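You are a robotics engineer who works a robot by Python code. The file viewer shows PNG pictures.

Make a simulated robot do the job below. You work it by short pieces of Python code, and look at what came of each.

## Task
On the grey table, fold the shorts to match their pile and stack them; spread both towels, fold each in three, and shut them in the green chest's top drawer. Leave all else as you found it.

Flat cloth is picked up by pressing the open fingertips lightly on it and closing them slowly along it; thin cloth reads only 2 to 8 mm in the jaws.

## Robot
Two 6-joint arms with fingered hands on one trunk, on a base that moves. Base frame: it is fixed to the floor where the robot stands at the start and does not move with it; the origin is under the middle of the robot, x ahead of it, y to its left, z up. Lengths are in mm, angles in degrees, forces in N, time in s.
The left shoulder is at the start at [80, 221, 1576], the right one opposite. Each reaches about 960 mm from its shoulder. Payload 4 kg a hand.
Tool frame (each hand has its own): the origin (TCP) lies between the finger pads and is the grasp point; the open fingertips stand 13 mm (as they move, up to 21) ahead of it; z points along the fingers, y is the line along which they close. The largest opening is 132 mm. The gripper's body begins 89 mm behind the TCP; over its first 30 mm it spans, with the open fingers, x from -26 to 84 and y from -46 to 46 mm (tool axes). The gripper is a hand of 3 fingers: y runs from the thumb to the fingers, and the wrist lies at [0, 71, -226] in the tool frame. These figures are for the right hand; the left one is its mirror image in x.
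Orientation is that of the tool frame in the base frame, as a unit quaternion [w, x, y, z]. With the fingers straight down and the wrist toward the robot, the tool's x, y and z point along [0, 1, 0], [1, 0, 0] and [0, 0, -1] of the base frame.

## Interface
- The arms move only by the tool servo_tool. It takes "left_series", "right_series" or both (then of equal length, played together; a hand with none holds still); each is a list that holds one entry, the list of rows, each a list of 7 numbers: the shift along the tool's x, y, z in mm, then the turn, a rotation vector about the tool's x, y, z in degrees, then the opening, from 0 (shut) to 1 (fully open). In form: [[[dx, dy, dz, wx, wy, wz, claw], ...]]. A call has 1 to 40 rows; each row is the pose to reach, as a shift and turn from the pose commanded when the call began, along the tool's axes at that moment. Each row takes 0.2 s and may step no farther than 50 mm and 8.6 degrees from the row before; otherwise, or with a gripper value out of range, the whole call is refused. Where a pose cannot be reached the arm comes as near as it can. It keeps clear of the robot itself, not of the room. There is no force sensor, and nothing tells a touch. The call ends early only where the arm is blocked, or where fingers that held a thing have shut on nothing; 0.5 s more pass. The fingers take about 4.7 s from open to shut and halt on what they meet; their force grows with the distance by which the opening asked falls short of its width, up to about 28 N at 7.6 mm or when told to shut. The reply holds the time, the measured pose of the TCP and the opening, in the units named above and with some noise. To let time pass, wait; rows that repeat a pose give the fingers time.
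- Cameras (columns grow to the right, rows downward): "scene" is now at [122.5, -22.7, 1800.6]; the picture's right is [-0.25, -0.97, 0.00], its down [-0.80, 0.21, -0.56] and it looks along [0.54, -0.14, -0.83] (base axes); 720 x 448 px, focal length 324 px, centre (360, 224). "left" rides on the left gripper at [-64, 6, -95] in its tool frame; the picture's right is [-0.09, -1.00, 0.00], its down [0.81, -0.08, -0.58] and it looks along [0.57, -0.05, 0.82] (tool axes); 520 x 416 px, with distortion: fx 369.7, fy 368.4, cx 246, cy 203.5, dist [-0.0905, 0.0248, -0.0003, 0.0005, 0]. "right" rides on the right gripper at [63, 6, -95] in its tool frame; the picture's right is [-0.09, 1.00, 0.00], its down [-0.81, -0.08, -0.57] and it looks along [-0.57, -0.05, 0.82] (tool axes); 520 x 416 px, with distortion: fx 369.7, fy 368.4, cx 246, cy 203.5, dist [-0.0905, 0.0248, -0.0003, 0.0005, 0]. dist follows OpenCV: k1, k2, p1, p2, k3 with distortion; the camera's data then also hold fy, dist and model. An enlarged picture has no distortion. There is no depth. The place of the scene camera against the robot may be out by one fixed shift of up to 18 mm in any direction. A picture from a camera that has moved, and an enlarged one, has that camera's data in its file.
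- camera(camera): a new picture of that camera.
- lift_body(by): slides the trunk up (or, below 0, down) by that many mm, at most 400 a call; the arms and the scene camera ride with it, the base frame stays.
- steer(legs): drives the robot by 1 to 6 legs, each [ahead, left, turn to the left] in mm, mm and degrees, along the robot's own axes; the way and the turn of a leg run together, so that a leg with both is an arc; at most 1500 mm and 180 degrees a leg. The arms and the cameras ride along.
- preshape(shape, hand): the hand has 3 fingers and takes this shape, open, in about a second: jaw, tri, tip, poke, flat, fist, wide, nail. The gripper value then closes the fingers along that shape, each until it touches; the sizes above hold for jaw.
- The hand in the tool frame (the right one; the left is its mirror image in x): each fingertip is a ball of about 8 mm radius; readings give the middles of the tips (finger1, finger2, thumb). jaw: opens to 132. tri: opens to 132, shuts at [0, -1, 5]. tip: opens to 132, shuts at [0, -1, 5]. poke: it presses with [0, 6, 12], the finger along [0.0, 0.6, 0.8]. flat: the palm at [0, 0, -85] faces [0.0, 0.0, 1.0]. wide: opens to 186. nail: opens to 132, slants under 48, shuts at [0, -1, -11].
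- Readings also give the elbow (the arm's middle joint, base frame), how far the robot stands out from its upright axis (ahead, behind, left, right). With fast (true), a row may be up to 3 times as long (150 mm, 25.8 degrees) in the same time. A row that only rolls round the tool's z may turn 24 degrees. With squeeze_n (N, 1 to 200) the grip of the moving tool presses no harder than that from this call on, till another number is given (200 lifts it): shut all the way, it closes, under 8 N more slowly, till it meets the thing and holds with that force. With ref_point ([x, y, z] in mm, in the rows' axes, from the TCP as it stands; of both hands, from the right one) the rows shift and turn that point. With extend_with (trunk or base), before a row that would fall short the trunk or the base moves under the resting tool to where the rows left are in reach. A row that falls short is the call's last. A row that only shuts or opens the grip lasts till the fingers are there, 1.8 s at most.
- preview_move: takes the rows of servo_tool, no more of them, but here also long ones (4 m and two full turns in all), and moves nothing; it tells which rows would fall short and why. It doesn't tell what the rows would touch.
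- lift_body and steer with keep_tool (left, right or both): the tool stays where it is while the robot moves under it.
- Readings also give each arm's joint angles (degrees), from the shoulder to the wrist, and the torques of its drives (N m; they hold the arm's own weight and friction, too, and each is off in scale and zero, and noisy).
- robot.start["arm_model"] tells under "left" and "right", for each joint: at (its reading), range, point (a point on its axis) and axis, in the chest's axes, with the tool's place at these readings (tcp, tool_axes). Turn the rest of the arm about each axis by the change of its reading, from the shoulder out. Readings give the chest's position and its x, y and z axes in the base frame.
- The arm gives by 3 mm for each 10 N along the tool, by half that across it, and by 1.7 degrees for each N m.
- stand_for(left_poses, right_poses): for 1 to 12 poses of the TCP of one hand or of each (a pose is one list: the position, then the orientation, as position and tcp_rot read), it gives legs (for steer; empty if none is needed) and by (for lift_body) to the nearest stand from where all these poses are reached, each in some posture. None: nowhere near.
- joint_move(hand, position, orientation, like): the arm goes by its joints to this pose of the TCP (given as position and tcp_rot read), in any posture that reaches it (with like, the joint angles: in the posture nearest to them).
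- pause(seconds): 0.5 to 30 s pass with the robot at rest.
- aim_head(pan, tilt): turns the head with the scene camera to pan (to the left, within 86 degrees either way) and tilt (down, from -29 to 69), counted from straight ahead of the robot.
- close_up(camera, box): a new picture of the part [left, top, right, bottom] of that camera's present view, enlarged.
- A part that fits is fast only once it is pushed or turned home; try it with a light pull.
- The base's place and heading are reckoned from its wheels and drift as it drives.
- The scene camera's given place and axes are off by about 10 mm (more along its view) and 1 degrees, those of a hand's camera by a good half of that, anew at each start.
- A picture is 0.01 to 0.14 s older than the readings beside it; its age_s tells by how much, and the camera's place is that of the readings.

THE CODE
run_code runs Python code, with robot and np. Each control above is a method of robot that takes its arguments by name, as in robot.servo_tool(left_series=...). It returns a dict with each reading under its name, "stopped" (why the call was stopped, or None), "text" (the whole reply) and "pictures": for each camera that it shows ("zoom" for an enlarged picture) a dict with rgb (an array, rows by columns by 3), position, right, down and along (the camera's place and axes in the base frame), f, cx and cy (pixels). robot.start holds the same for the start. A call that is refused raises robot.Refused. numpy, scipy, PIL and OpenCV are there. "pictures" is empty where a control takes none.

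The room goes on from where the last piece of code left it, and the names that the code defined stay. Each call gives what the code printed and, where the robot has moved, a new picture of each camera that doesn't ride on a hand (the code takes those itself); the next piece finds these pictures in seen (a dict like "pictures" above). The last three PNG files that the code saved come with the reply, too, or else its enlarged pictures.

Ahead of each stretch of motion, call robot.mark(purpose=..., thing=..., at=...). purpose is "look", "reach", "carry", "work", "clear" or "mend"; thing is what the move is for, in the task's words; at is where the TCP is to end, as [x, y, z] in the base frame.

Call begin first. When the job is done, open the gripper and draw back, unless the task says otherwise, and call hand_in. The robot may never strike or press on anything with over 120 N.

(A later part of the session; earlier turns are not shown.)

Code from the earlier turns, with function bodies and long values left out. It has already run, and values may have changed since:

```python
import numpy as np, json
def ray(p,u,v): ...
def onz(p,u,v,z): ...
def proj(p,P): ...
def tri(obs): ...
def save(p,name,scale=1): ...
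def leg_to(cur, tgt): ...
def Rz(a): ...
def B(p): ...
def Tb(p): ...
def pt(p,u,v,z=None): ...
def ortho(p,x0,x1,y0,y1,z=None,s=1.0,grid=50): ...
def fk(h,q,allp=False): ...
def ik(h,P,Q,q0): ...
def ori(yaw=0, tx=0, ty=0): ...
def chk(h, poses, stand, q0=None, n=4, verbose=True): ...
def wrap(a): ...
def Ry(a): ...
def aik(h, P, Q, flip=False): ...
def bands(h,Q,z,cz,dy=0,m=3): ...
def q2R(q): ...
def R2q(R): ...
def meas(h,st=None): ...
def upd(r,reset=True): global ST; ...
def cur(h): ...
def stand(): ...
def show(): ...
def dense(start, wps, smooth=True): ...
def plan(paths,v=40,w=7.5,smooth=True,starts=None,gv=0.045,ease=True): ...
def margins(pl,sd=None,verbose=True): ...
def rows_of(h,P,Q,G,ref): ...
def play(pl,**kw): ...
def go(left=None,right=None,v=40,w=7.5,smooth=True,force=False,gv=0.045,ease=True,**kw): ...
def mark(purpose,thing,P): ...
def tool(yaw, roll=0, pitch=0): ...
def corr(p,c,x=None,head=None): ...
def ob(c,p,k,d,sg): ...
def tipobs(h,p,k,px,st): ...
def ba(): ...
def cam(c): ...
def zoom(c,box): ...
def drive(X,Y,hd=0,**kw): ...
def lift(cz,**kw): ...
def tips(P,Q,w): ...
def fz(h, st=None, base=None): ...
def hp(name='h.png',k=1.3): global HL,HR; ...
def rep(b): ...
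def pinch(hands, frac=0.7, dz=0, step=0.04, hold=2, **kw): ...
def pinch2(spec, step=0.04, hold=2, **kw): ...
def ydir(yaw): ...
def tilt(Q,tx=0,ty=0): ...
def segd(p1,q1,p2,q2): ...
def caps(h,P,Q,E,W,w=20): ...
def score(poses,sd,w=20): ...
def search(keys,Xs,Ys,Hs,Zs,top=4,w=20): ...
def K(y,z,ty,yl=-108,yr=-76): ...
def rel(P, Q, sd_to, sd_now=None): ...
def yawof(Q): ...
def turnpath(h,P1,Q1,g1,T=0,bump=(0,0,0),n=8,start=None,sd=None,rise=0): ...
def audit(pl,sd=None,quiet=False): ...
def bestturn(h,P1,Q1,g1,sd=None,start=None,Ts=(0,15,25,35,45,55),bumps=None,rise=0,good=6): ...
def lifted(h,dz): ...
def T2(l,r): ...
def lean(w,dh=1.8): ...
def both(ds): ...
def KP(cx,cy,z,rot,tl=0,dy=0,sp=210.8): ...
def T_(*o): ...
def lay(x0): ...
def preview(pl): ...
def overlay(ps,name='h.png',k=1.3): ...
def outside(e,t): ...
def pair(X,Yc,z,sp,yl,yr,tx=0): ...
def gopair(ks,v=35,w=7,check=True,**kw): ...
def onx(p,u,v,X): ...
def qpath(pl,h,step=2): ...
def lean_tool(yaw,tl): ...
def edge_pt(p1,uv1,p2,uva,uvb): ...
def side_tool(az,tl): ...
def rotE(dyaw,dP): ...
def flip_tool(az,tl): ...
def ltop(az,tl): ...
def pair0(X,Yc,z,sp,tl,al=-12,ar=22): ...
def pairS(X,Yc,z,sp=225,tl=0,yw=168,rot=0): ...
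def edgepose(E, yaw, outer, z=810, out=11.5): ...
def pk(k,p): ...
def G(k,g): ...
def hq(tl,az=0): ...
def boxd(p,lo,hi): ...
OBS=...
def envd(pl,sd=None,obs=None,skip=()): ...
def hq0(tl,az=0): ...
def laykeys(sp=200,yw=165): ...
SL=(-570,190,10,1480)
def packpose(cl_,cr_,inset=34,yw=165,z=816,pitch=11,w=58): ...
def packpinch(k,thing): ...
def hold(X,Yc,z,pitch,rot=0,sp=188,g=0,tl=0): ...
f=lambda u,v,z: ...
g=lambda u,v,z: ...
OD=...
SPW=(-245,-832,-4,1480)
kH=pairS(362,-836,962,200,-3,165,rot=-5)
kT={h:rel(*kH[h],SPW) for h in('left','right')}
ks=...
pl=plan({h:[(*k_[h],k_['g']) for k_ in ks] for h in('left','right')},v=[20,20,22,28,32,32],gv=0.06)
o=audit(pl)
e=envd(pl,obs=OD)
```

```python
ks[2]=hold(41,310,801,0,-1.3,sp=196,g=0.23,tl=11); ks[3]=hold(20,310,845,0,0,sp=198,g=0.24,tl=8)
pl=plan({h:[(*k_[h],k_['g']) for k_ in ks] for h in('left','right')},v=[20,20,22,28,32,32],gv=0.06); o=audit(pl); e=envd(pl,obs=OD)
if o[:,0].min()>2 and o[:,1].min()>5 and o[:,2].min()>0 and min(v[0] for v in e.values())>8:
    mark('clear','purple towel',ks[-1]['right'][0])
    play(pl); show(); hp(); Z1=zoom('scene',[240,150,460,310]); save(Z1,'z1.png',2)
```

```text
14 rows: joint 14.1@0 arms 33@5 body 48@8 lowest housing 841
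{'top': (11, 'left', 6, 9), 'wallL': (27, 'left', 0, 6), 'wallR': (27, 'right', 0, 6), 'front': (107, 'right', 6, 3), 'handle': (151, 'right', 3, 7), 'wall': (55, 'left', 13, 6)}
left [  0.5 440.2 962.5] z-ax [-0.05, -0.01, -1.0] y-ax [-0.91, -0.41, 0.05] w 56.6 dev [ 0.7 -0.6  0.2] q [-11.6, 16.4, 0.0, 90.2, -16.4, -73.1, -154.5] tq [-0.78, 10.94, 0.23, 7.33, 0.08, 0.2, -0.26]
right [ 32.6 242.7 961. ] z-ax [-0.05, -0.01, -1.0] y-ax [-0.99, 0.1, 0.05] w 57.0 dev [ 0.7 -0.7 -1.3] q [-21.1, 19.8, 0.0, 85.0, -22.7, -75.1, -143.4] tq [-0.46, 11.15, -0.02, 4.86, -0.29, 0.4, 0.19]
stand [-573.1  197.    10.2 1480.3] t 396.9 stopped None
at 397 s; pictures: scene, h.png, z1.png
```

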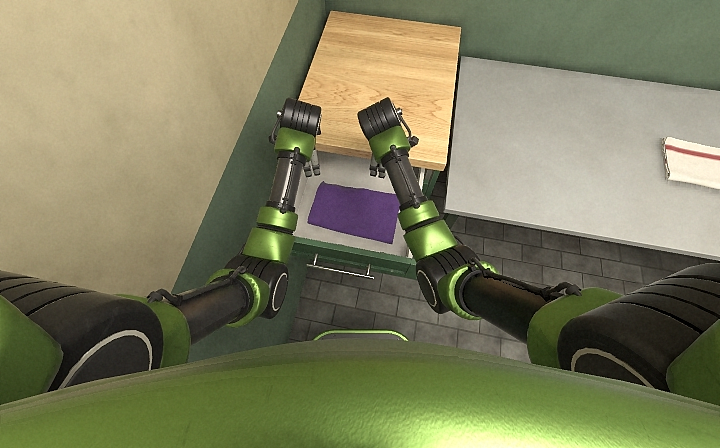

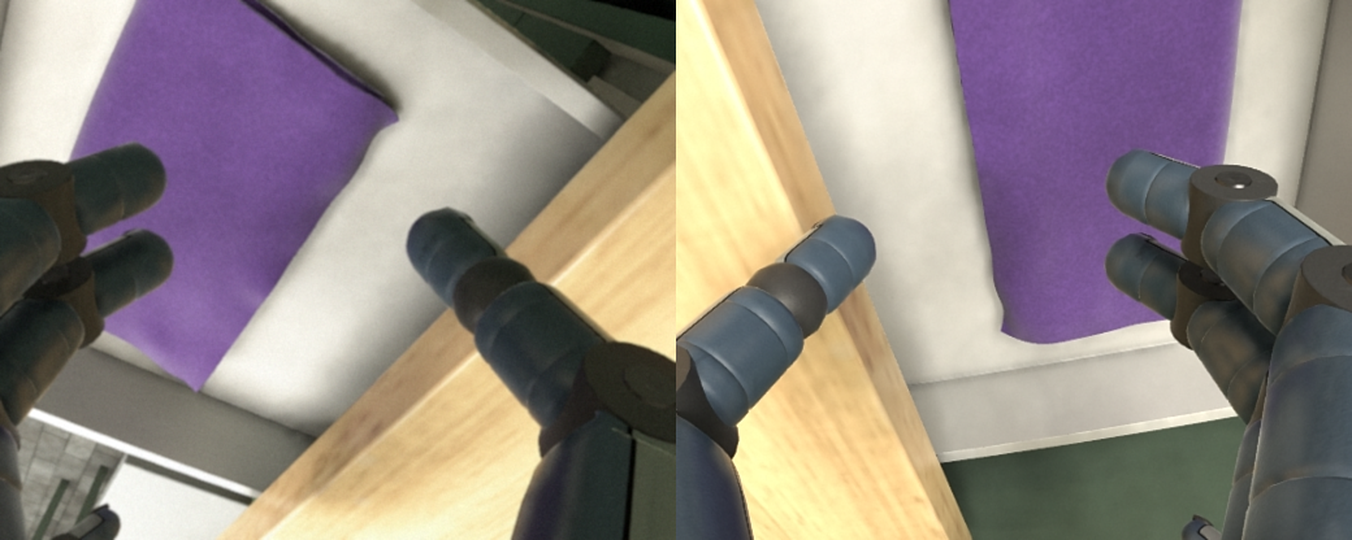

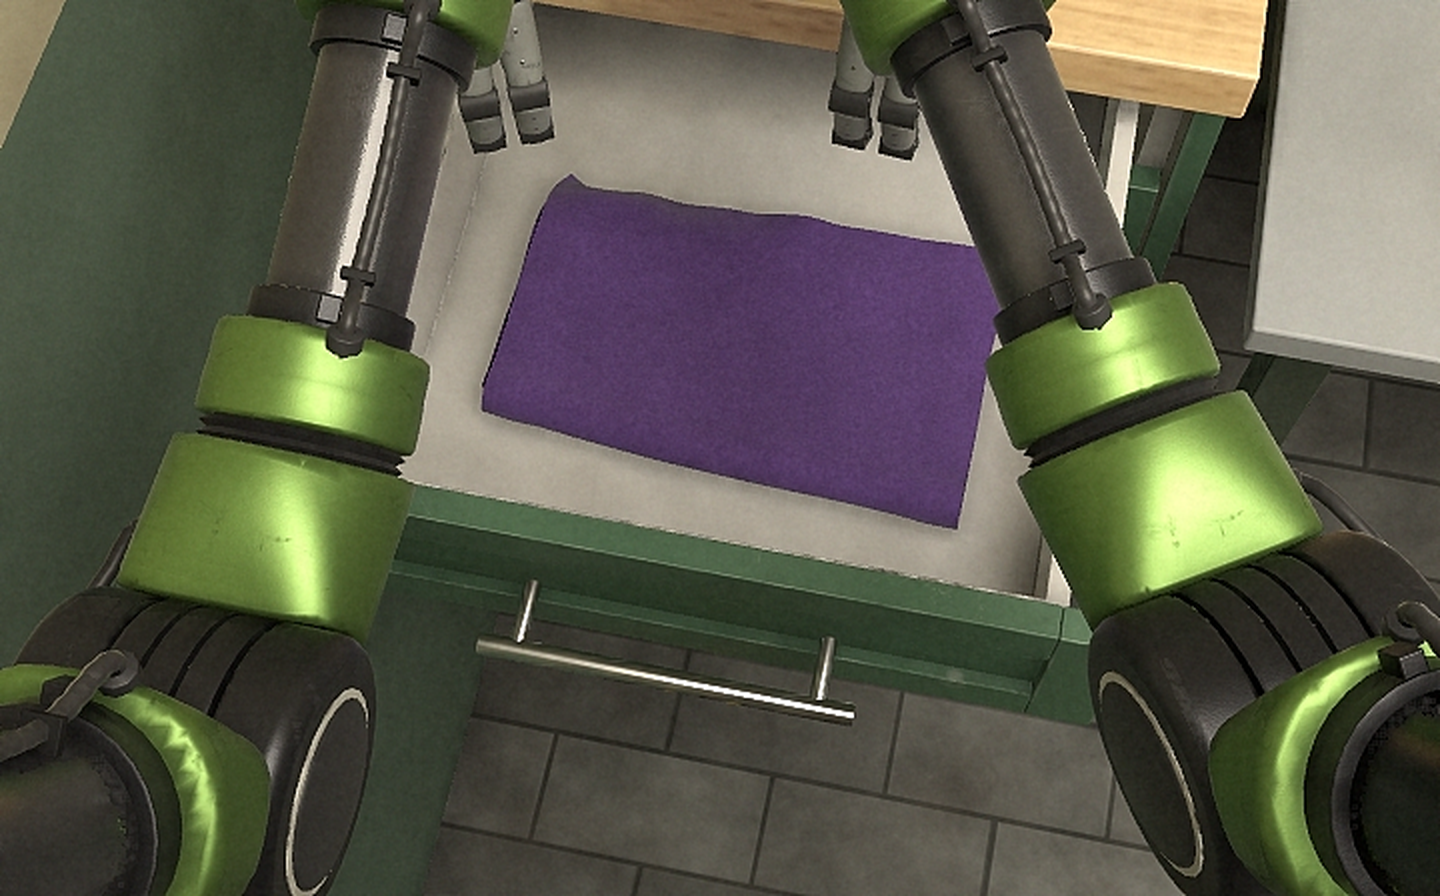

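```python
f=lambda u,v,z:pt(Z1,u/2,v/2,z).round(0).tolist()
print('purple in drawer',f(483,409,772),f(957,528,772),f(560,185,780),f(975,246,780))
print(T_((HL,398/1.3,121/1.3),(HR,(1001-676)/1.3,331/1.3)))
mark('reach','white towel',kH['right'][0])
drive(SPW[0]-4,SPW[1],SPW[2]); show(); hp()
save(np.hstack([ortho(HL,180,450,-1020,-650,z=815,s=1.9),ortho(HR,180,450,-1020,-650,z=815,s=1.9)]),'o.png')
```

```text
purple in drawer [-104.0, 450.0, 772.0] [-129.0, 173.0, 772.0] [44.0, 437.0, 780.0] [46.0, 186.0, 780.0]
(array([ 54. , 434.8, 773.8]), [1.1, 1.1])
drive [  273. -1046.   -14.] None [-245.4 -841.3   -4.7 1480.3] [-248.3 -842.     0. ]
left [ 370.5 -749.   962.3] z-ax [-0.05, 0.0, -1.0] y-ax [-0.98, -0.17, 0.05] w 56.6 dev None q [-11.6, 16.4, 0.0, 90.2, -16.4, -73.1, -154.5] tq [-0.89, 10.58, 0.27, 7.78, 0.07, 0.11, -0.25]
right [ 352.7 -948.2  961. ] z-ax [-0.05, 0.0, -1.0] y-ax [-0.94, 0.35, 0.05] w 57.0 dev None q [-21.2, 19.9, 0.0, 85.0, -22.7, -75.1, -143.4] tq [0.33, 10.95, -0.67, 5.56, -0.23, 0.22, 0.17]
stand [-245.4 -841.3   -4.7 1480.3] t 403.0 stopped None
at 403 s; pictures: scene, h.png, o.png
```

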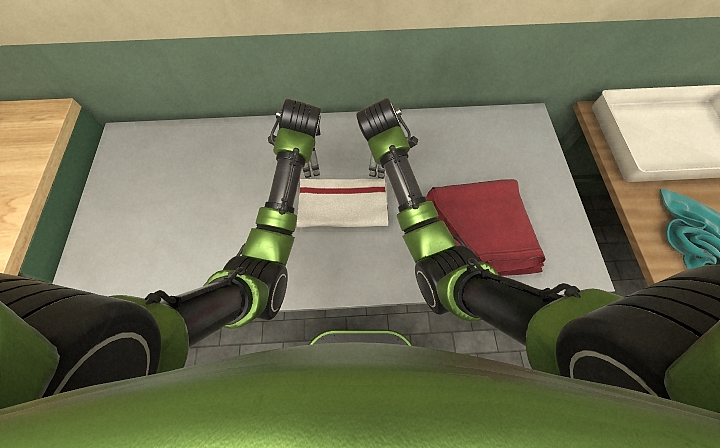

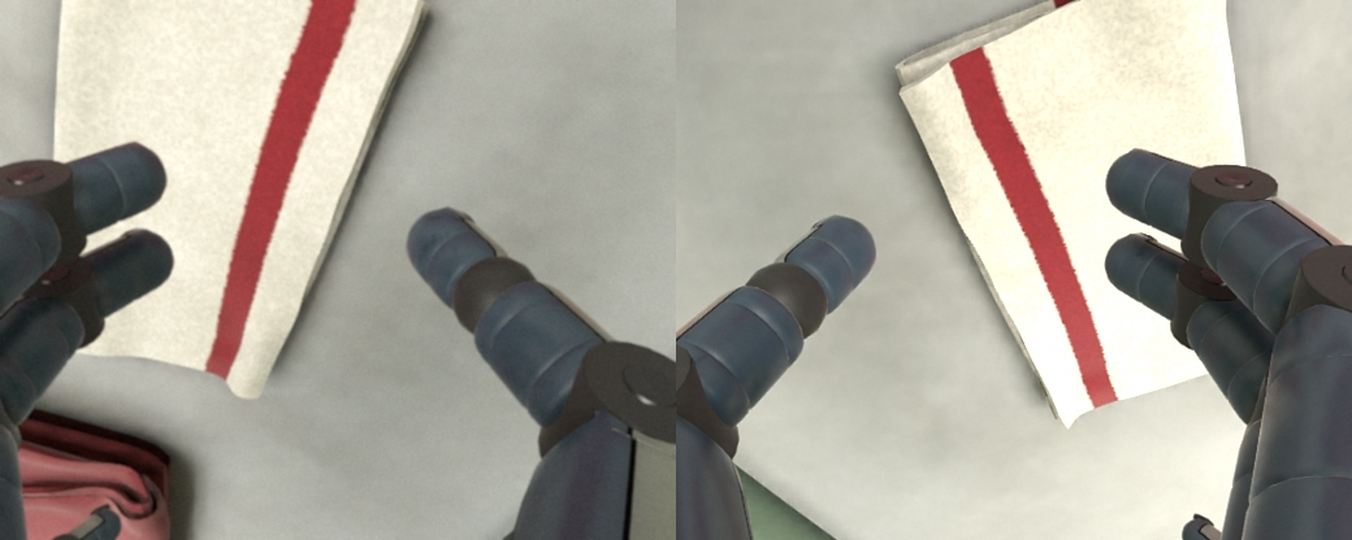

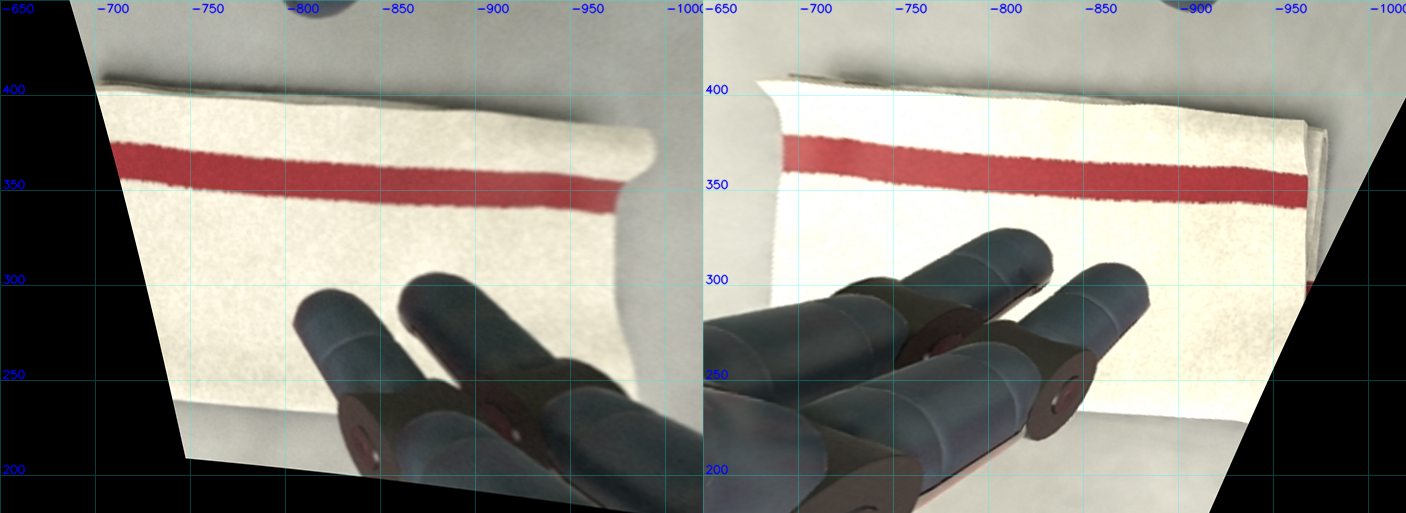

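```python
kp=packpose(np.array([409.5,-696,810]),np.array([386,-973,810.])); print(kp['left'][0],kp['right'][0],kp['rot'])
packpinch(kp,'white towel'); hp(); Z1=zoom('scene',[265,130,425,260]); save(Z1,'z1.png',1.3)
```

```text
[ 382.8 -737.3  816. ] [ 366.6 -927.8  816. ] -4.8492215815465585
9 rows: joint 17.7@0 arms 40@0 body 78@0 lowest housing 872
left [ 384.4 -736.4  820.3] z-ax [-0.17, -0.03, -0.98] y-ax [-0.97, -0.18, 0.18] w 56.2 dev [1.5 0.9 4.3] q [-8.2, 24.3, 0.0, 55.3, -14.2, -52.5, -150.8] tq [-1.15, 8.66, 0.29, 3.79, 0.3, -0.12, -0.13]
right [ 368.3 -927.8  820.8] z-ax [-0.17, 0.06, -0.98] y-ax [-0.93, 0.33, 0.18] w 56.6 dev [ 1.6 -0.   4.8] q [-20.4, 31.1, 0.0, 44.3, -21.4, -52.4, -134.6] tq [-0.28, 8.59, -0.5, 2.75, 0.07, 0.02, 0.13]
stand [-248.  -840.8   -4.7 1480.5] t 405.3 stopped None
13 rows: joint 18.6@5 arms 55@0 body 126@0 lowest housing 871
left [ 372.6 -739.4  818.4] z-ax [-0.29, -0.06, -0.96] y-ax [-0.94, -0.17, 0.29] w 18.2 dev [-0.3 -0.4  0.9] q [-7.6, 27.4, 0.0, 50.6, -10.1, -56.7, -153.5] tq [0.55, 12.32, 0.28, 6.11, -0.28, 0.19, -0.48]
right [ 357.2 -923.3  818.9] z-ax [-0.28, 0.1, -0.96] y-ax [-0.9, 0.33, 0.29] w 17.1 dev [-0.1  1.1  1.4] q [-19.5, 34.5, 0.0, 38.6, -15.7, -54.8, -137.9] tq [1.41, 12.15, -0.54, 3.77, -0.59, 0.19, 0.06]
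stand [-246.2 -840.7   -4.7 1480.3] t 408.7 stopped None
at 409 s; pictures: scene, h.png, z1.png
```

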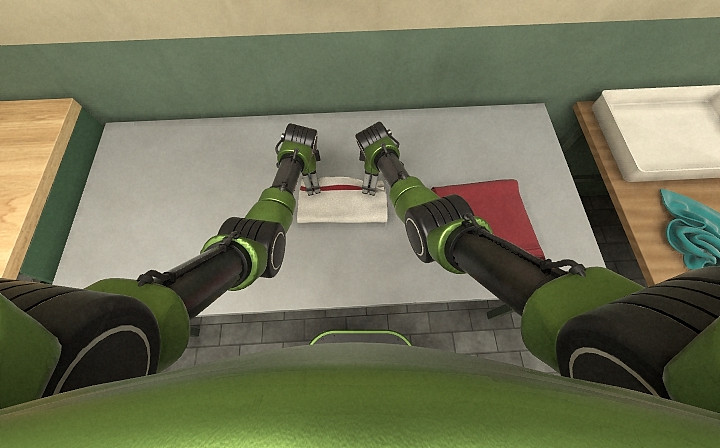

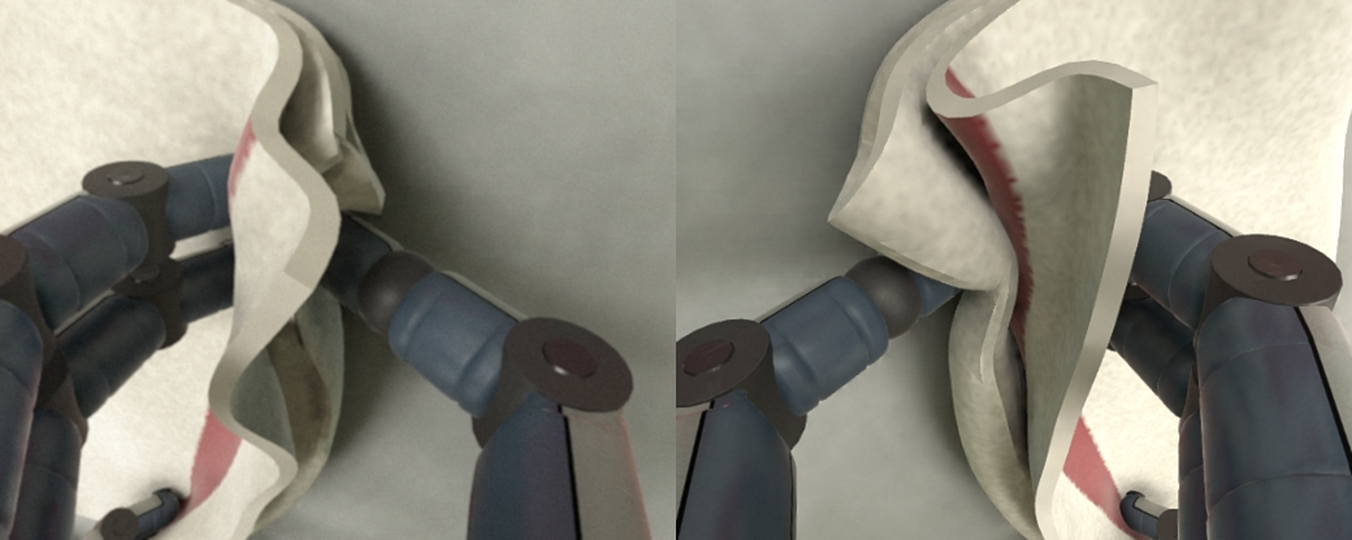

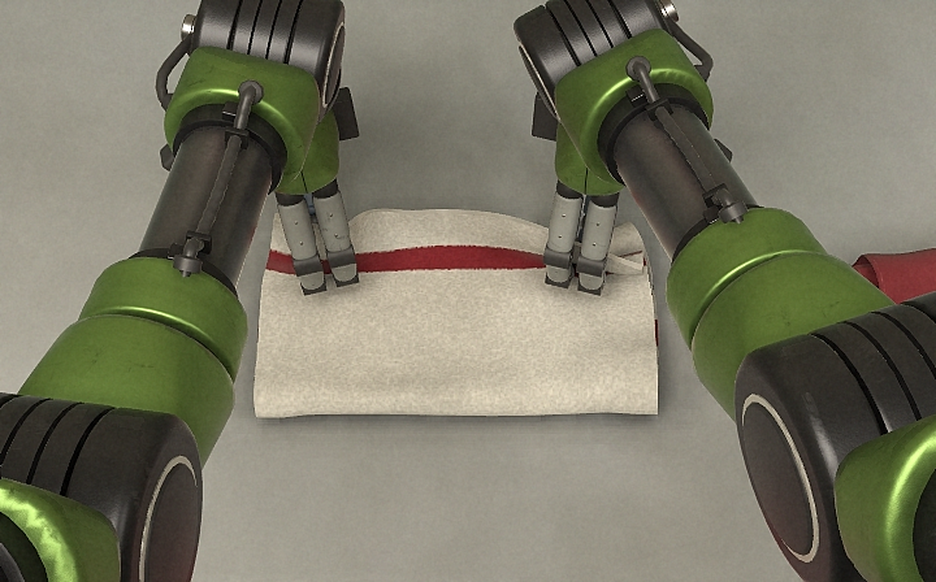

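```python
ks=[hold(348,-833,868,17,-4.8),hold(293,-838,935,12,-4.8),hold(243,-844,990,8,-4.8),hold(222,-850,1048,6,-4.8)]
mark('carry','white towel',ks[-1]['right'][0])
gopair(ks,v=[22,28,30,28]); show(); hp(); Z1=zoom('scene',[240,130,440,300]); save(Z1,'z1.png',1.3)
```

```text
12 rows: joint 16.7@3 arms 40@11 body 33@10 lowest housing 878
left [ 229.  -756.8 1048.4] z-ax [-0.1, -0.02, -0.99] y-ax [-0.98, -0.18, 0.1] w 17.5 dev [-0.8 -0.5  0.4] q [-17.8, 3.7, 0.0, 122.7, -17.6, -96.4, -153.8] tq [0.41, 7.56, 0.27, 6.74, -0.38, 0.02, -0.63]
right [ 212.6 -943.  1048.6] z-ax [-0.1, 0.04, -0.99] y-ax [-0.94, 0.34, 0.1] w 16.7 dev [-1.6  0.6  0.6] q [-26.2, 6.6, 0.0, 119.2, -21.9, -98.2, -147.1] tq [0.82, 7.34, -0.62, 5.13, -0.64, 0.22, -0.06]
stand [-246.8 -840.9   -4.7 1480.3] t 411.6 stopped None
at 413 s; pictures: scene, h.png, z1.png
```

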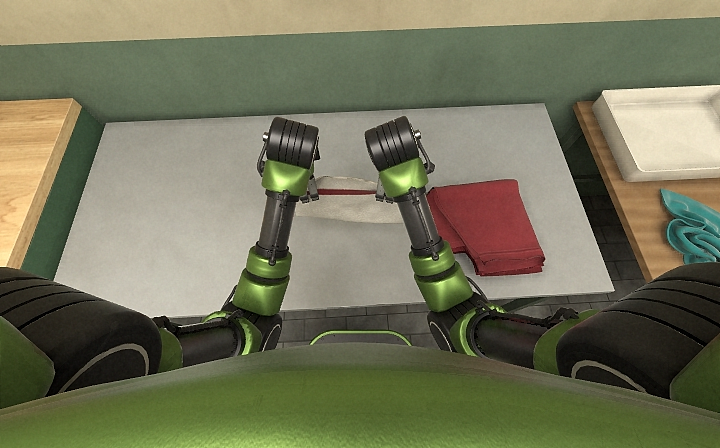

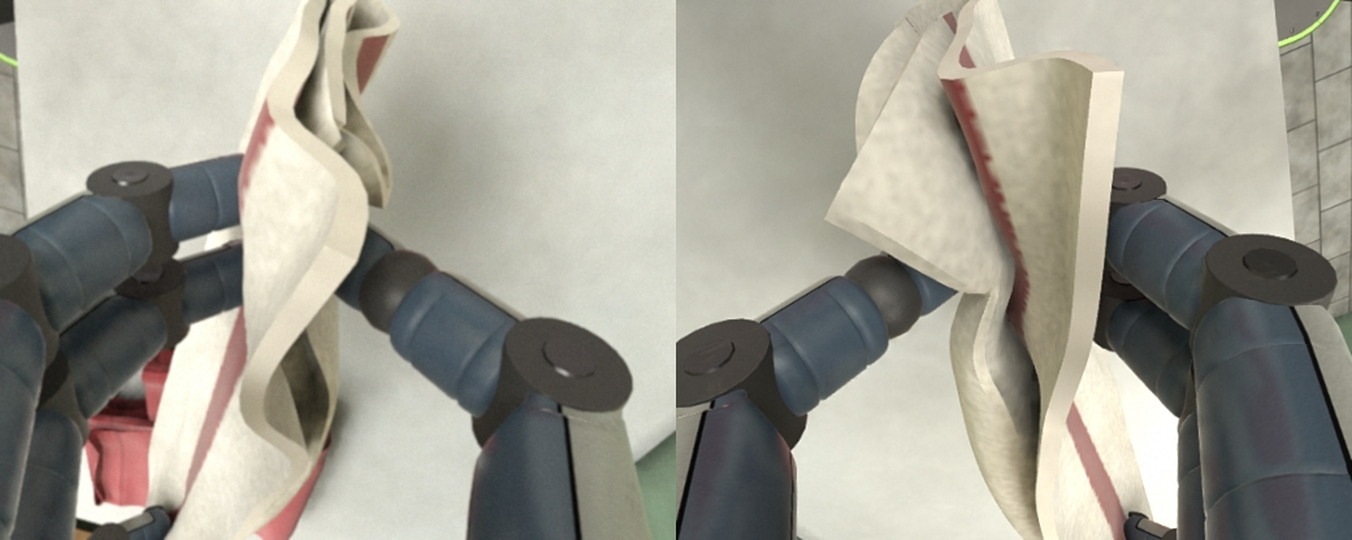

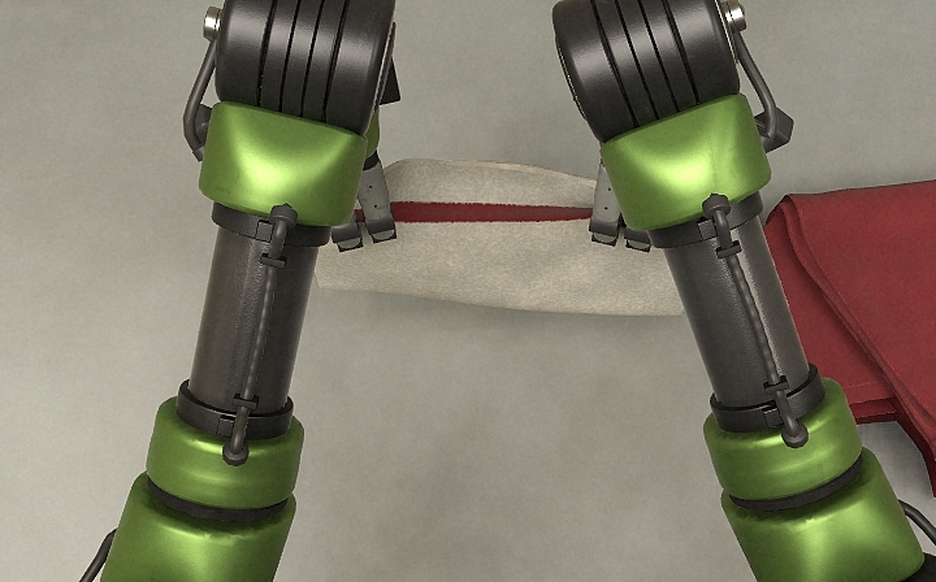

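```python
print([pt(Z1,500/1.3,306/1.3,z).round(0).tolist() for z in (905,920,935)])
k=rel(*cur('right'),stand(),SL)
mark('carry','white towel',k[0])
drive(SL[0]-3,SL[1]-4,SL[2]-0.5); show(); hp(); Z1=zoom('scene',[230,130,500,330]); save(Z1,'z1.png',2)
```

```text
[[213.0, -848.0, 905.0], [206.0, -848.0, 920.0], [199.0, -848.0, 935.0]]
drive [-282. 1043.   14.] None [-574.2  197.4    9.1 1480.3] [-579.4  192.7    0. ]
left [-131.1  389.9 1048.2] z-ax [-0.09, -0.05, -0.99] y-ax [-0.91, -0.4, 0.11] w 17.5 dev None q [-17.8, 3.7, 0.0, 122.7, -17.5, -96.4, -154.0] tq [0.22, 7.31, 0.29, 6.95, -0.48, 0.0, -0.51]
right [-103.2  204.7 1048.8] z-ax [-0.1, 0.01, -0.99] y-ax [-0.99, 0.11, 0.1] w 16.3 dev None q [-26.2, 6.6, 0.0, 119.1, -22.0, -98.2, -147.1] tq [0.55, 7.21, -0.36, 4.88, -0.7, 0.1, -0.09]
stand [-574.2  197.4    9.1 1480.3] t 418.3 stopped None
at 418 s; pictures: scene, h.png, z1.png
```

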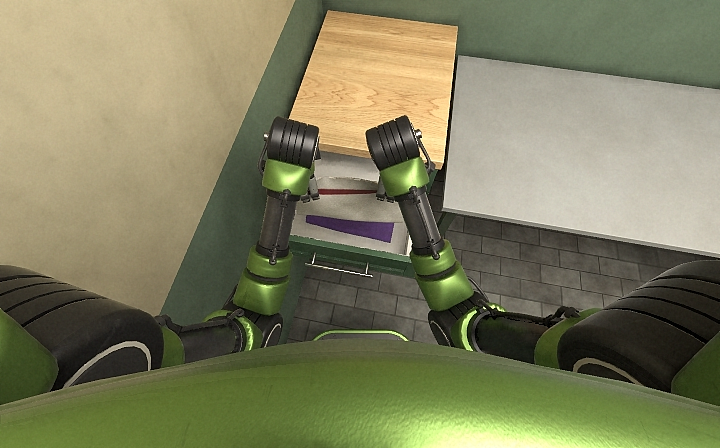

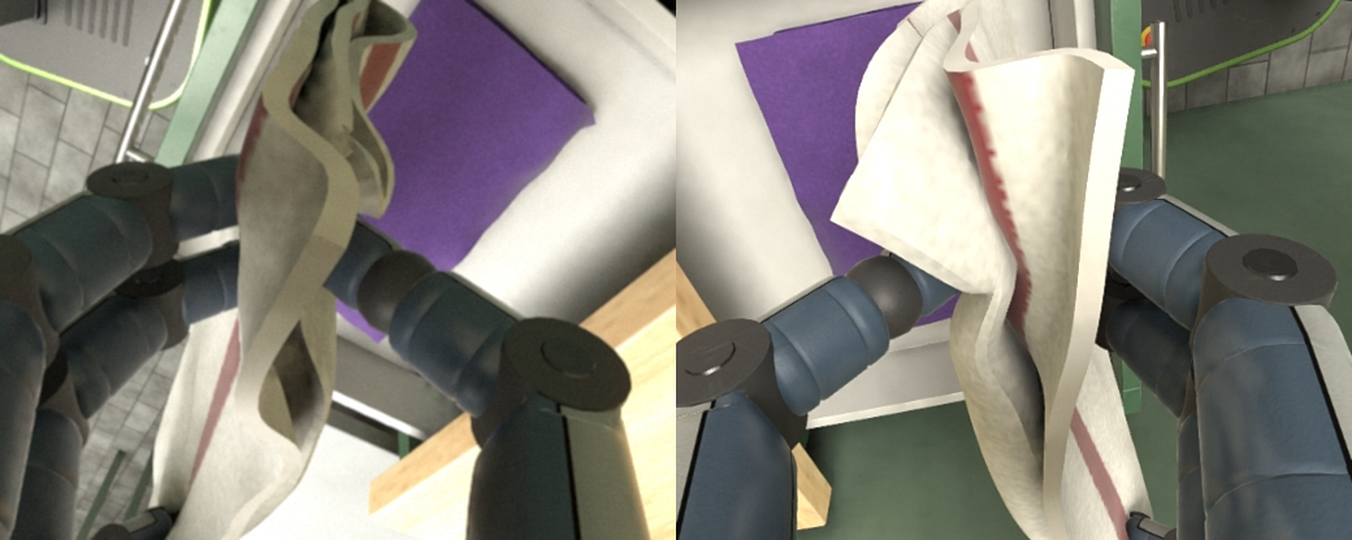

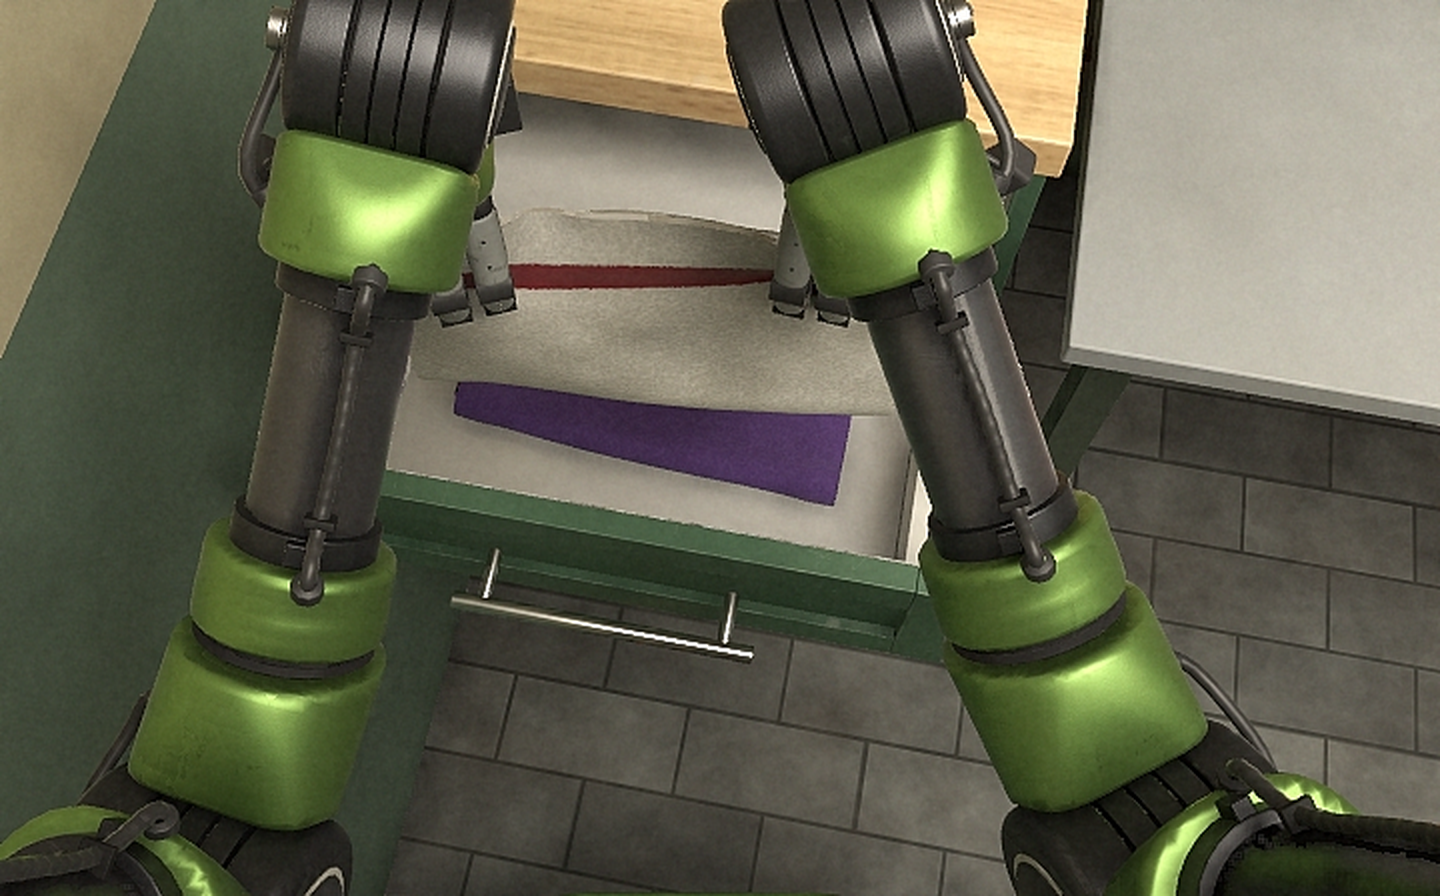

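```python
f=lambda u,v,z:pt(Z1,u/2,v/2,z).round(0).tolist()
hl,hr=f(452,600,797),f(753,655,797); print('handle',hl,hr,'top edge',f(520,93,873),f(1060,176,873),'purple',f(455,414,772),f(835,505,772))
dx=(hl[0]+hr[0])/2+247.5; dy=(hl[1]+hr[1])/2-313; print(dx,dy)
Yw=311+dy
ks=[hold(-112+dx,Yw-3,1005,7,1),hold(-108+dx,Yw,940,9,-2),hold(-94+dx,Yw,904,11,-2.5),hold(-58+dx,Yw,861,12,-2.5),hold(-24+dx,Yw,825,13,-2.5),hold(0+dx,Yw,805,13,-2.5)]
OD2={n:(np.array(a)+[dx,dy,0],np.array(b)+[dx,dy,0]) for n,(a,b) in OD.items()}
pl=plan({h:[(*k_[h],0) for k_ in ks] for h in('left','right')},v=[28,28,24,24,22,16]); o=audit(pl); e=envd(pl,obs=OD2)
if abs(dx)<15 and abs(dy)<15 and o[:,0].min()>2 and o[:,1].min()>5 and o[:,2].min()>0 and min(v[0] for v in e.values())>8:
    mark('carry','white towel',ks[-1]['right'][0])
    play(pl); show(); hp(); Z1=zoom('scene',[240,150,460,310]); save(Z1,'z1.png',2)
```

```text
handle [-240.0, 413.0, 797.0] [-246.0, 212.0, 797.0] top edge [111.0, 432.0, 873.0] [101.0, 50.0, 873.0] purple [-98.0, 448.0, 772.0] [-125.0, 170.0, 772.0]
4.5 -0.5
14 rows: joint 9.0@5 arms 40@0 body 28@4 lowest housing 860
{'top': (23, 'left', 13, 4), 'wallL': (44, 'left', 13, 6), 'wallR': (45, 'right', 13, 6), 'front': (59, 'right', 5, 8), 'handle': (121, 'right', 6, 8), 'wall': (81, 'left', 9, 6)}
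left [  8.9 402.9 805.6] z-ax [-0.22, -0.05, -0.98] y-ax [-0.95, -0.21, 0.22] w 16.0 dev [ 0.3 -1.5  0.6] q [-11.9, 25.5, 0.0, 51.3, -9.4, -50.7, -160.0] tq [-0.38, 12.84, 0.31, 6.51, -0.11, 0.17, -0.38]
right [  0.8 216.2 805. ] z-ax [-0.21, 0.07, -0.97] y-ax [-0.93, 0.29, 0.22] w 16.3 dev [ 0.4 -0.4  0. ] q [-18.8, 21.4, 0.0, 57.5, -21.8, -60.8, -127.1] tq [0.74, 11.06, -0.07, 4.82, -0.49, 0.21, 0.17]
stand [-572.4  195.4    9.1 1480.3] t 421.6 stopped None
at 422 s; pictures: scene, h.png, z1.png
```

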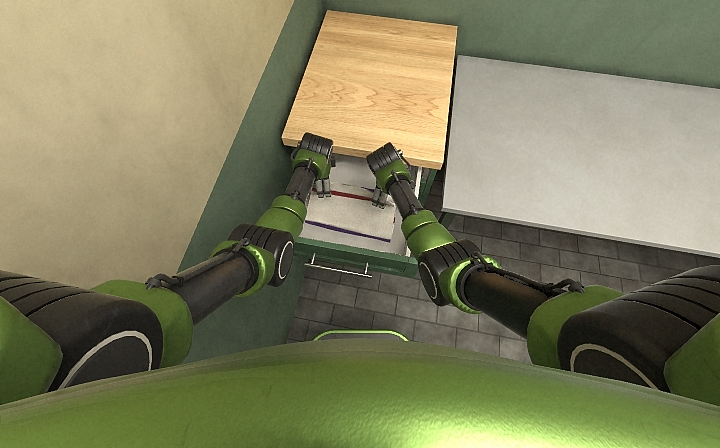

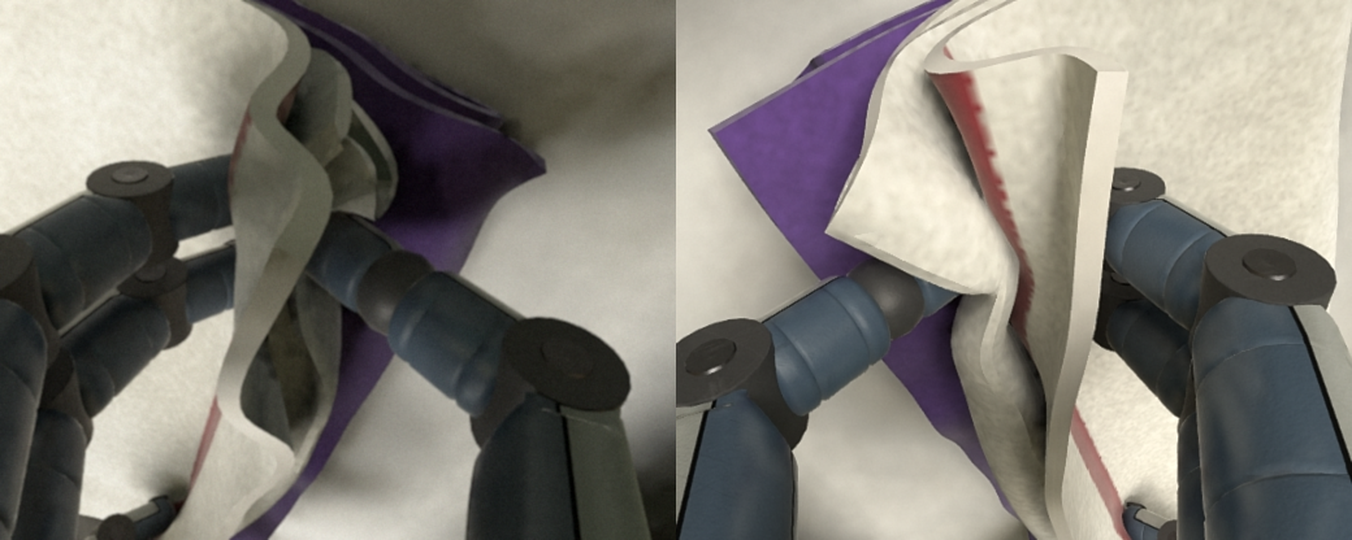

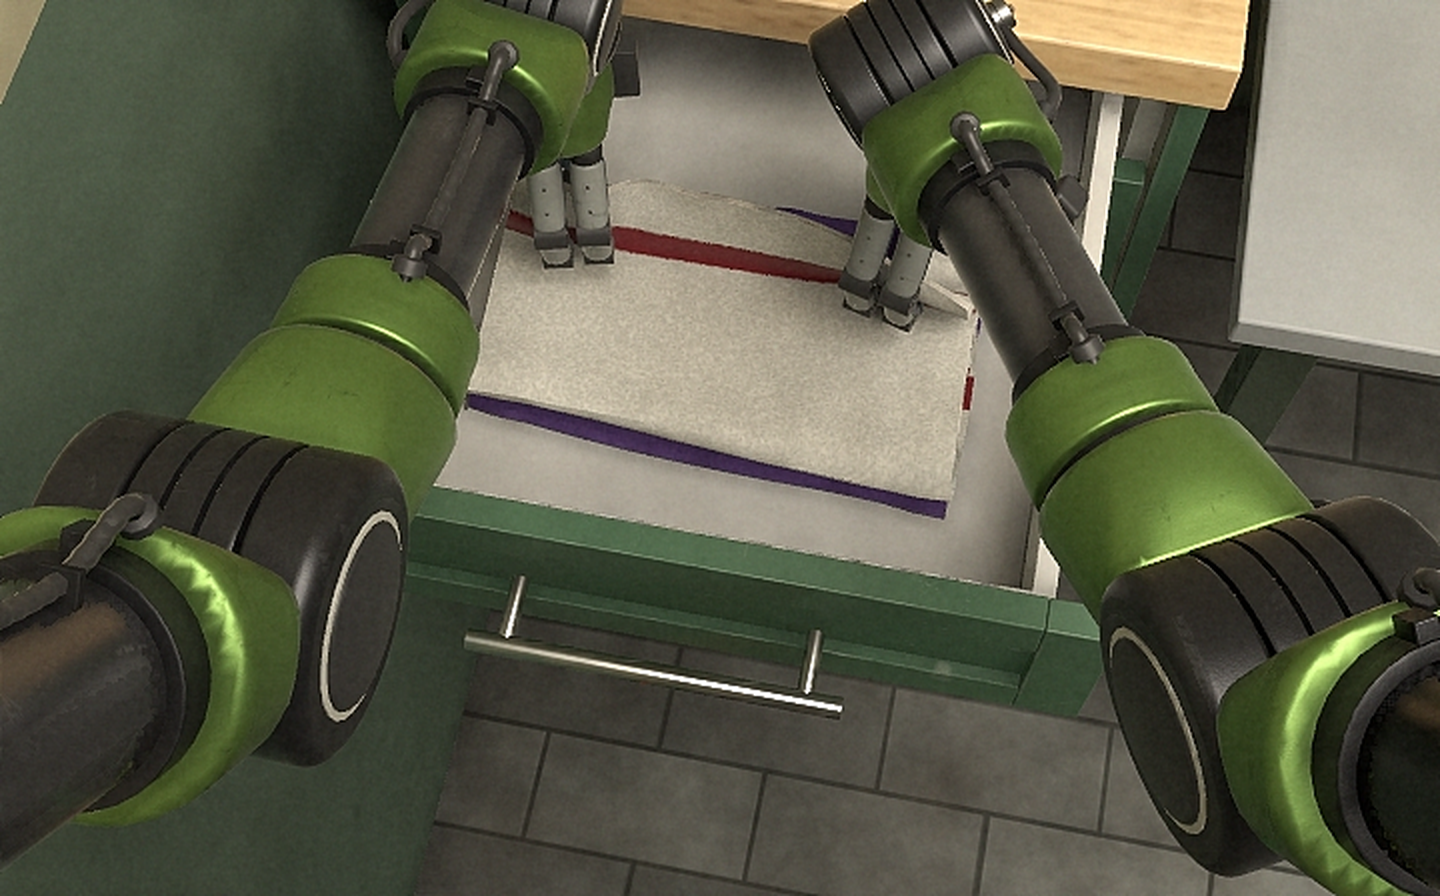

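```python
sd=stand(); XB0=-247; XB1=102
for h,Ys in (('left',(260,310,360)),('right',(260,))):
 for Z in (1480,1400,1330):
  for Xs in (sd[0],sd[0]-80):
   for Yb in Ys:
    for az in (0,12):
      sg=1 if h=='left' else -1
      out=[]
      for X,tl in [(XB0-25,38),(XB0,40),(-80,48),(XB1+3,57)]:
        s=score({h:((X,Yb,797),Rz(az*sg)@tilt(tool(180),tl))},(Xs,sd[1],sd[2],Z),25); out.append((int(s[0]),int(s[2])))
      if min(o[0] for o in out)>0 and min(o[1] for o in out)>-15: print(h,Z,round(Xs),Yb,az,out,s[3][h].round(0))
```

```text
left 1330 -652 310 0 [(30, -4), (32, 8), (54, 24), (11, 87)] [ -22.   25.   47. -152.  -29.  -27.]
left 1330 -652 360 0 [(27, 22), (30, 29), (52, 28), (1, 94)] [ -17.   23.   50. -162.  -26.  -17.]
left 1330 -652 360 12 [(29, 3), (32, 15), (54, 25), (28, 92)] [ -22.   26.   45. -135.  -36.  -42.]
at 422 s; pictures: none, as the robot has not moved
```

```python
for Z,dXs in ((1480,0),(1420,0),(1400,-60),(1350,-100)):
  for Yb in (330,365):
    for az in (10,20,30):
     for t0 in (18,28,38):
      out=[]
      for X,tl in [(XB0-35,t0),(XB0-10,t0),(-160,t0+(52-t0)*.25),(-80,t0+(52-t0)*.5),(10,t0+(52-t0)*.78),(XB1,52)]:
        s=score({'left':((X,Yb,797),Rz(az)@tilt(tool(180),tl))},(sd[0]+dXs,sd[1],sd[2],Z),15); out.append((int(s[0]),int(s[2])))
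      if min(o[0] for o in out)>3 and min(o[1] for o in out)>5: print(Z,dXs,Yb,az,t0,out,s[3]['left'].round(0))
```

```text
1400 -60 330 10 18 [(34, 13), (36, 15), (48, 20), (61, 23), (52, 34), (9, 109)] [ -25.   33.   22. -142.  -44.  -31.]
1400 -60 365 10 18 [(32, 25), (35, 23), (46, 25), (59, 27), (53, 38), (17, 106)] [ -21.   29.   30. -144.  -40.  -30.]
1400 -60 365 10 28 [(35, 8), (37, 23), (49, 24), (60, 26), (46, 38), (17, 106)] [ -21.   29.   30. -144.  -40.  -30.]
1350 -100 330 10 18 [(29, 16), (31, 18), (43, 23), (56, 25), (56, 45), (18, 116)] [ -24.   34.   31. -136.  -36.  -39.]
1350 -100 330 10 28 [(31, 16), (33, 14), (46, 21), (59, 24), (55, 44), (18, 116)] [ -24.   34.   31. -136.  -36.  -39.]
1350 -100 365 10 18 [(27, 23), (30, 25), (36, 26), (51, 28), (58, 49), (23, 117)] [ -20.   31.   36. -139.  -33.  -37.]
1350 -100 365 10 28 [(29, 24), (31, 22), (44, 26), (57, 27), (57, 48), (23, 117)] [ -20.   31.   36. -139.  -33.  -37.]
1350 -100 365 10 38 [(33, 14), (35, 22), (46, 25), (59, 27), (52, 47), (23, 117)] [ -20.   31.   36. -139.  -33.  -37.]
1350 -100 365 20 18 [(29, 19), (32, 21), (45, 24), (59, 26), (54, 50), (7, 135)] [ -24.   40.   20. -129.  -46.  -42.]
1350 -100 365 20 28 [(31, 17), (33, 16), (46, 22), (60, 25), (52, 48), (7, 135)] [ -24.   40.   20. -129.  -46.  -42.]
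at 422 s; pictures: none, as the robot has not moved
```

```python
SC=(sd[0]-100,sd[1]-8,sd[2],1350)
def hq2(tl,az=8): return Rz(az)@tilt(tool(180),tl)
preL=(np.array([-300,358,845.]),hq2(40)); parkR=(np.array([-170,20,950.]),Rz(9)@tilt(tool(160),8))
print(score({'left':preL,'right':parkR},SC,20)[:3])
kT={'left':rel(*preL,SC),'right':rel(*parkR,SC),'g':0.12}; print(kT['left'][0],kT['right'][0])
X0=dx
ks=[hold(5+X0,Yw,809,9,-2.5,g=0.19),hold(18+X0,Yw,818,0,-2.5,sp=192,g=0.21,tl=3),hold(43+X0,Yw,821,0,-2.5,sp=196,g=0.21,tl=17),hold(14+X0,Yw,866,0,0,sp=202,g=0.21,tl=14),hold(-50,Yw-22,935,0,5,sp=240,g=0.18,tl=16),kT]
pl=plan({h:[(*k_[h],k_['g']) for k_ in ks] for h in('left','right')},v=[20,20,22,28,34,36],gv=0.06); o=audit(pl); e=envd(pl,obs=OD2); margins(pl)
```

```text
(9.149452069842965, np.float64(222.70529550741406), np.float64(4.7955575439720235))
[-200.   366.   975.3] [ -70.    28.  1080.3]
19 rows: joint 9.1@18 arms 32@5 body 5@18 lowest housing 861
{'top': (7, 'left', 6, 9), 'wallL': (45, 'left', 0, 6), 'wallR': (45, 'right', 0, 6), 'front': (66, 'left', 15, 8), 'handle': (137, 'left', 16, 8), 'wall': (-10, 'left', 18, 0)}
left 19 rows; min margin 11.7 at row 0 [  8.7 404.4 805.1] [ -12.   26.   49.   -9.  -49. -160.] end q [-42. -34. 123. -77. -41. -99.] 
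right 19 rows; min margin 9.1 at row 18 [ -70.    28.  1080.3] [  -0.   -4.  134.  -13.  -84. -163.] end q [  -0.   -4.  134.  -13.  -84. -163.]
at 422 s; pictures: none, as the robot has not moved
```

```python
def wallclr(h,P,Q,sd_):
    Rs=Rz(sd_[2]); c=np.array([sd_[0],sd_[1],sd_[3]]); P1=Rs.T@(np.array(P,float)-c); Q1=Rs.T@Q; q,m,E,W=aik(h,P1,Q1)
    if q is None: return -99
    return min(572-max((Rs@a+c)[1],(Rs@b+c)[1])-r for a,b,r in caps(h,P1,Q1,E,W,20))
res=[]
for h in ('left','right'):
 sg=1 if h=='left' else -1
 for Xs in (-680,-730,-780):
  for Ys in ((100,140,187) if h=='left' else (150,195)):
   for Hd in ((0,9) if h=='left' else (9,18,27)):
    for Z in (1250,1300,1350):
     for Yb in ((320,360) if h=='left' else (255,300)):
      for az in (0,10):
        s_=(Xs,Ys,Hd,Z); mj=cb=cw=999
        for X,z,tl in [(XB0-50,830,38),(XB0-10,800,42),(-80,800,48),(XB1,800,54)]:
            P=(X,Yb,z); Q=Rz(az*sg)@tilt(tool(180),tl); s=score({h:(P,Q)},s_,15); mj=min(mj,s[0]); cb=min(cb,s[2]); cw=min(cw,wallclr(h,P,Q,s_))
            if mj<8 or cb<12 or cw<40: break
        else:
            if s[3][h][3]<0: res.append((np.hypot(Xs-sd[0],Ys-sd[1])+abs(Hd-9)*3+(1480-Z)*0.5,h,s_,Yb,az,round(mj),round(cb),round(cw),s[3][h].round(0).tolist()))
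res.sort(key=lambda r:r[0])
for r in res[:14]: print(r[1:])
```

```text
('left', (-680, 140, 9, 1350), 320, 10, 19, 15, 59, [-19.0, 33.0, 31.0, -145.0, -35.0, -32.0])
('left', (-680, 140, 9, 1350), 360, 10, 14, 28, 90, [-14.0, 31.0, 35.0, -150.0, -32.0, -27.0])
('left', (-680, 100, 9, 1350), 320, 10, 14, 28, 130, [-14.0, 31.0, 35.0, -150.0, -32.0, -27.0])
('left', (-680, 140, 9, 1300), 320, 10, 18, 15, 58, [-19.0, 26.0, 52.0, -128.0, -25.0, -51.0])
('left', (-680, 140, 9, 1300), 360, 10, 17, 28, 88, [-14.0, 25.0, 54.0, -134.0, -22.0, -45.0])
('left', (-680, 140, 0, 1350), 320, 10, 24, 18, 41, [-9.0, 23.0, 49.0, -138.0, -30.0, -40.0])
('left', (-680, 140, 0, 1350), 360, 10, 19, 25, 88, [-5.0, 21.0, 51.0, -145.0, -26.0, -33.0])
('left', (-680, 100, 9, 1300), 320, 10, 17, 28, 128, [-14.0, 25.0, 54.0, -134.0, -22.0, -45.0])
('left', (-680, 100, 9, 1300), 360, 10, 16, 26, 137, [-10.0, 25.0, 54.0, -143.0, -19.0, -36.0])
('left', (-680, 100, 0, 1350), 320, 10, 19, 25, 128, [-5.0, 21.0, 51.0, -145.0, -26.0, -33.0])
('left', (-680, 100, 0, 1350), 360, 10, 9, 12, 137, [0.0, 21.0, 51.0, -155.0, -24.0, -24.0])
('left', (-680, 140, 9, 1250), 320, 0, 8, 29, 81, [-15.0, 22.0, 66.0, -133.0, -8.0, -47.0])
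('left', (-680, 140, 9, 1250), 320, 10, 10, 15, 60, [-19.0, 24.0, 64.0, -107.0, -21.0, -73.0])
('left', (-680, 140, 9, 1250), 360, 10, 9, 28, 89, [-14.0, 23.0, 66.0, -110.0, -16.0, -71.0])
at 422 s; pictures: none, as the robot has not moved
```

```python
SC=(-690,133,sd[2],1350)
preL=(np.array([-225,335,915.]),hq2(22,12)); parkR=(np.array([-180,-30,945.]),Rz(9)@tilt(tool(160),8))
print(score({'left':preL,'right':parkR},SC,20)[:3])
kT={'left':rel(*preL,SC),'right':rel(*parkR,SC),'g':0.08}; print(kT['left'][0],kT['right'][0])
ks=[hold(5+X0,Yw,809,9,-2.5,g=0.19),hold(18+X0,Yw,818,0,-2.5,sp=192,g=0.21,tl=3),hold(40+X0,Yw,821,0,-2.5,sp=196,g=0.21,tl=17),hold(10+X0,Yw,866,0,0,sp=202,g=0.21,tl=14),hold(-35,Yw-22,945,0,5,sp=245,g=0.16,tl=12),kT]
pl=plan({h:[(*k_[h],k_['g']) for k_ in ks] for h in('left','right')},v=[20,20,22,28,34,36],gv=0.06); o=audit(pl); e=envd(pl,obs=OD2); margins(pl)
if o[:,0].min()>2 and o[:,1].min()>5 and o[:,2].min()>5 and min(v[0] for v in e.values())>8 and e['wall'][0]>25:
    mark('clear','white towel',ks[-1]['left'][0])
    play(pl); show(); hp(); Z1=zoom('scene',[240,150,460,310]); save(Z1,'z1.png',2)
```

```text
(9.825419882858256, np.float64(214.23865460480243), np.float64(28.17785241792103))
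[-107.4  397.4 1045.3] [ -62.4   32.4 1075.3]
19 rows: joint 9.8@18 arms 32@5 body 28@18 lowest housing 861
{'top': (11, 'left', 6, 9), 'wallL': (45, 'left', 0, 6), 'wallR': (45, 'right', 0, 6), 'front': (104, 'left', 10, 7), 'handle': (162, 'right', 4, 7), 'wall': (80, 'left', 18, 0)}
left 19 rows; min margin 11.7 at row 0 [  8.7 404.4 805. ] [ -12.   26.   49.   -9.  -49. -160.] end q [ -21.  -11.  129.  -25.  -60. -155.] 
right 19 rows; min margin 9.8 at row 18 [ -62.4   32.4 1075.3] [  -1.   -3.  132.  -13.  -83. -162.] end q [  -1.   -3.  132.  -13.  -83. -162.] 
left [-107.4  395.3 1045.4] z-ax [0.36, 0.08, -0.93] y-ax [-0.91, -0.19, -0.37] w 9.5 dev [-0.  -2.1  0.1] q [-21.5, -11.6, 0.0, 129.0, -25.1, -60.3, -154.9] tq [-0.72, 4.29, 0.28, 7.43, 0.01, 0.44, -0.25]
right [ -62.8   31.1 1075.5] z-ax [0.14, 0.03, -0.99] y-ax [-0.97, 0.19, -0.13] w 9.1 dev [-0.4 -1.3  0.2] q [-0.5, -3.7, 0.0, 132.9, -12.7, -83.0, -162.6] tq [-0.22, 5.32, -0.32, 4.96, -0.19, 0.43, 0.24]
stand [-574.1  194.6    9.1 1480.3] t 426.7 stopped None
at 427 s; pictures: scene, h.png, z1.png
```

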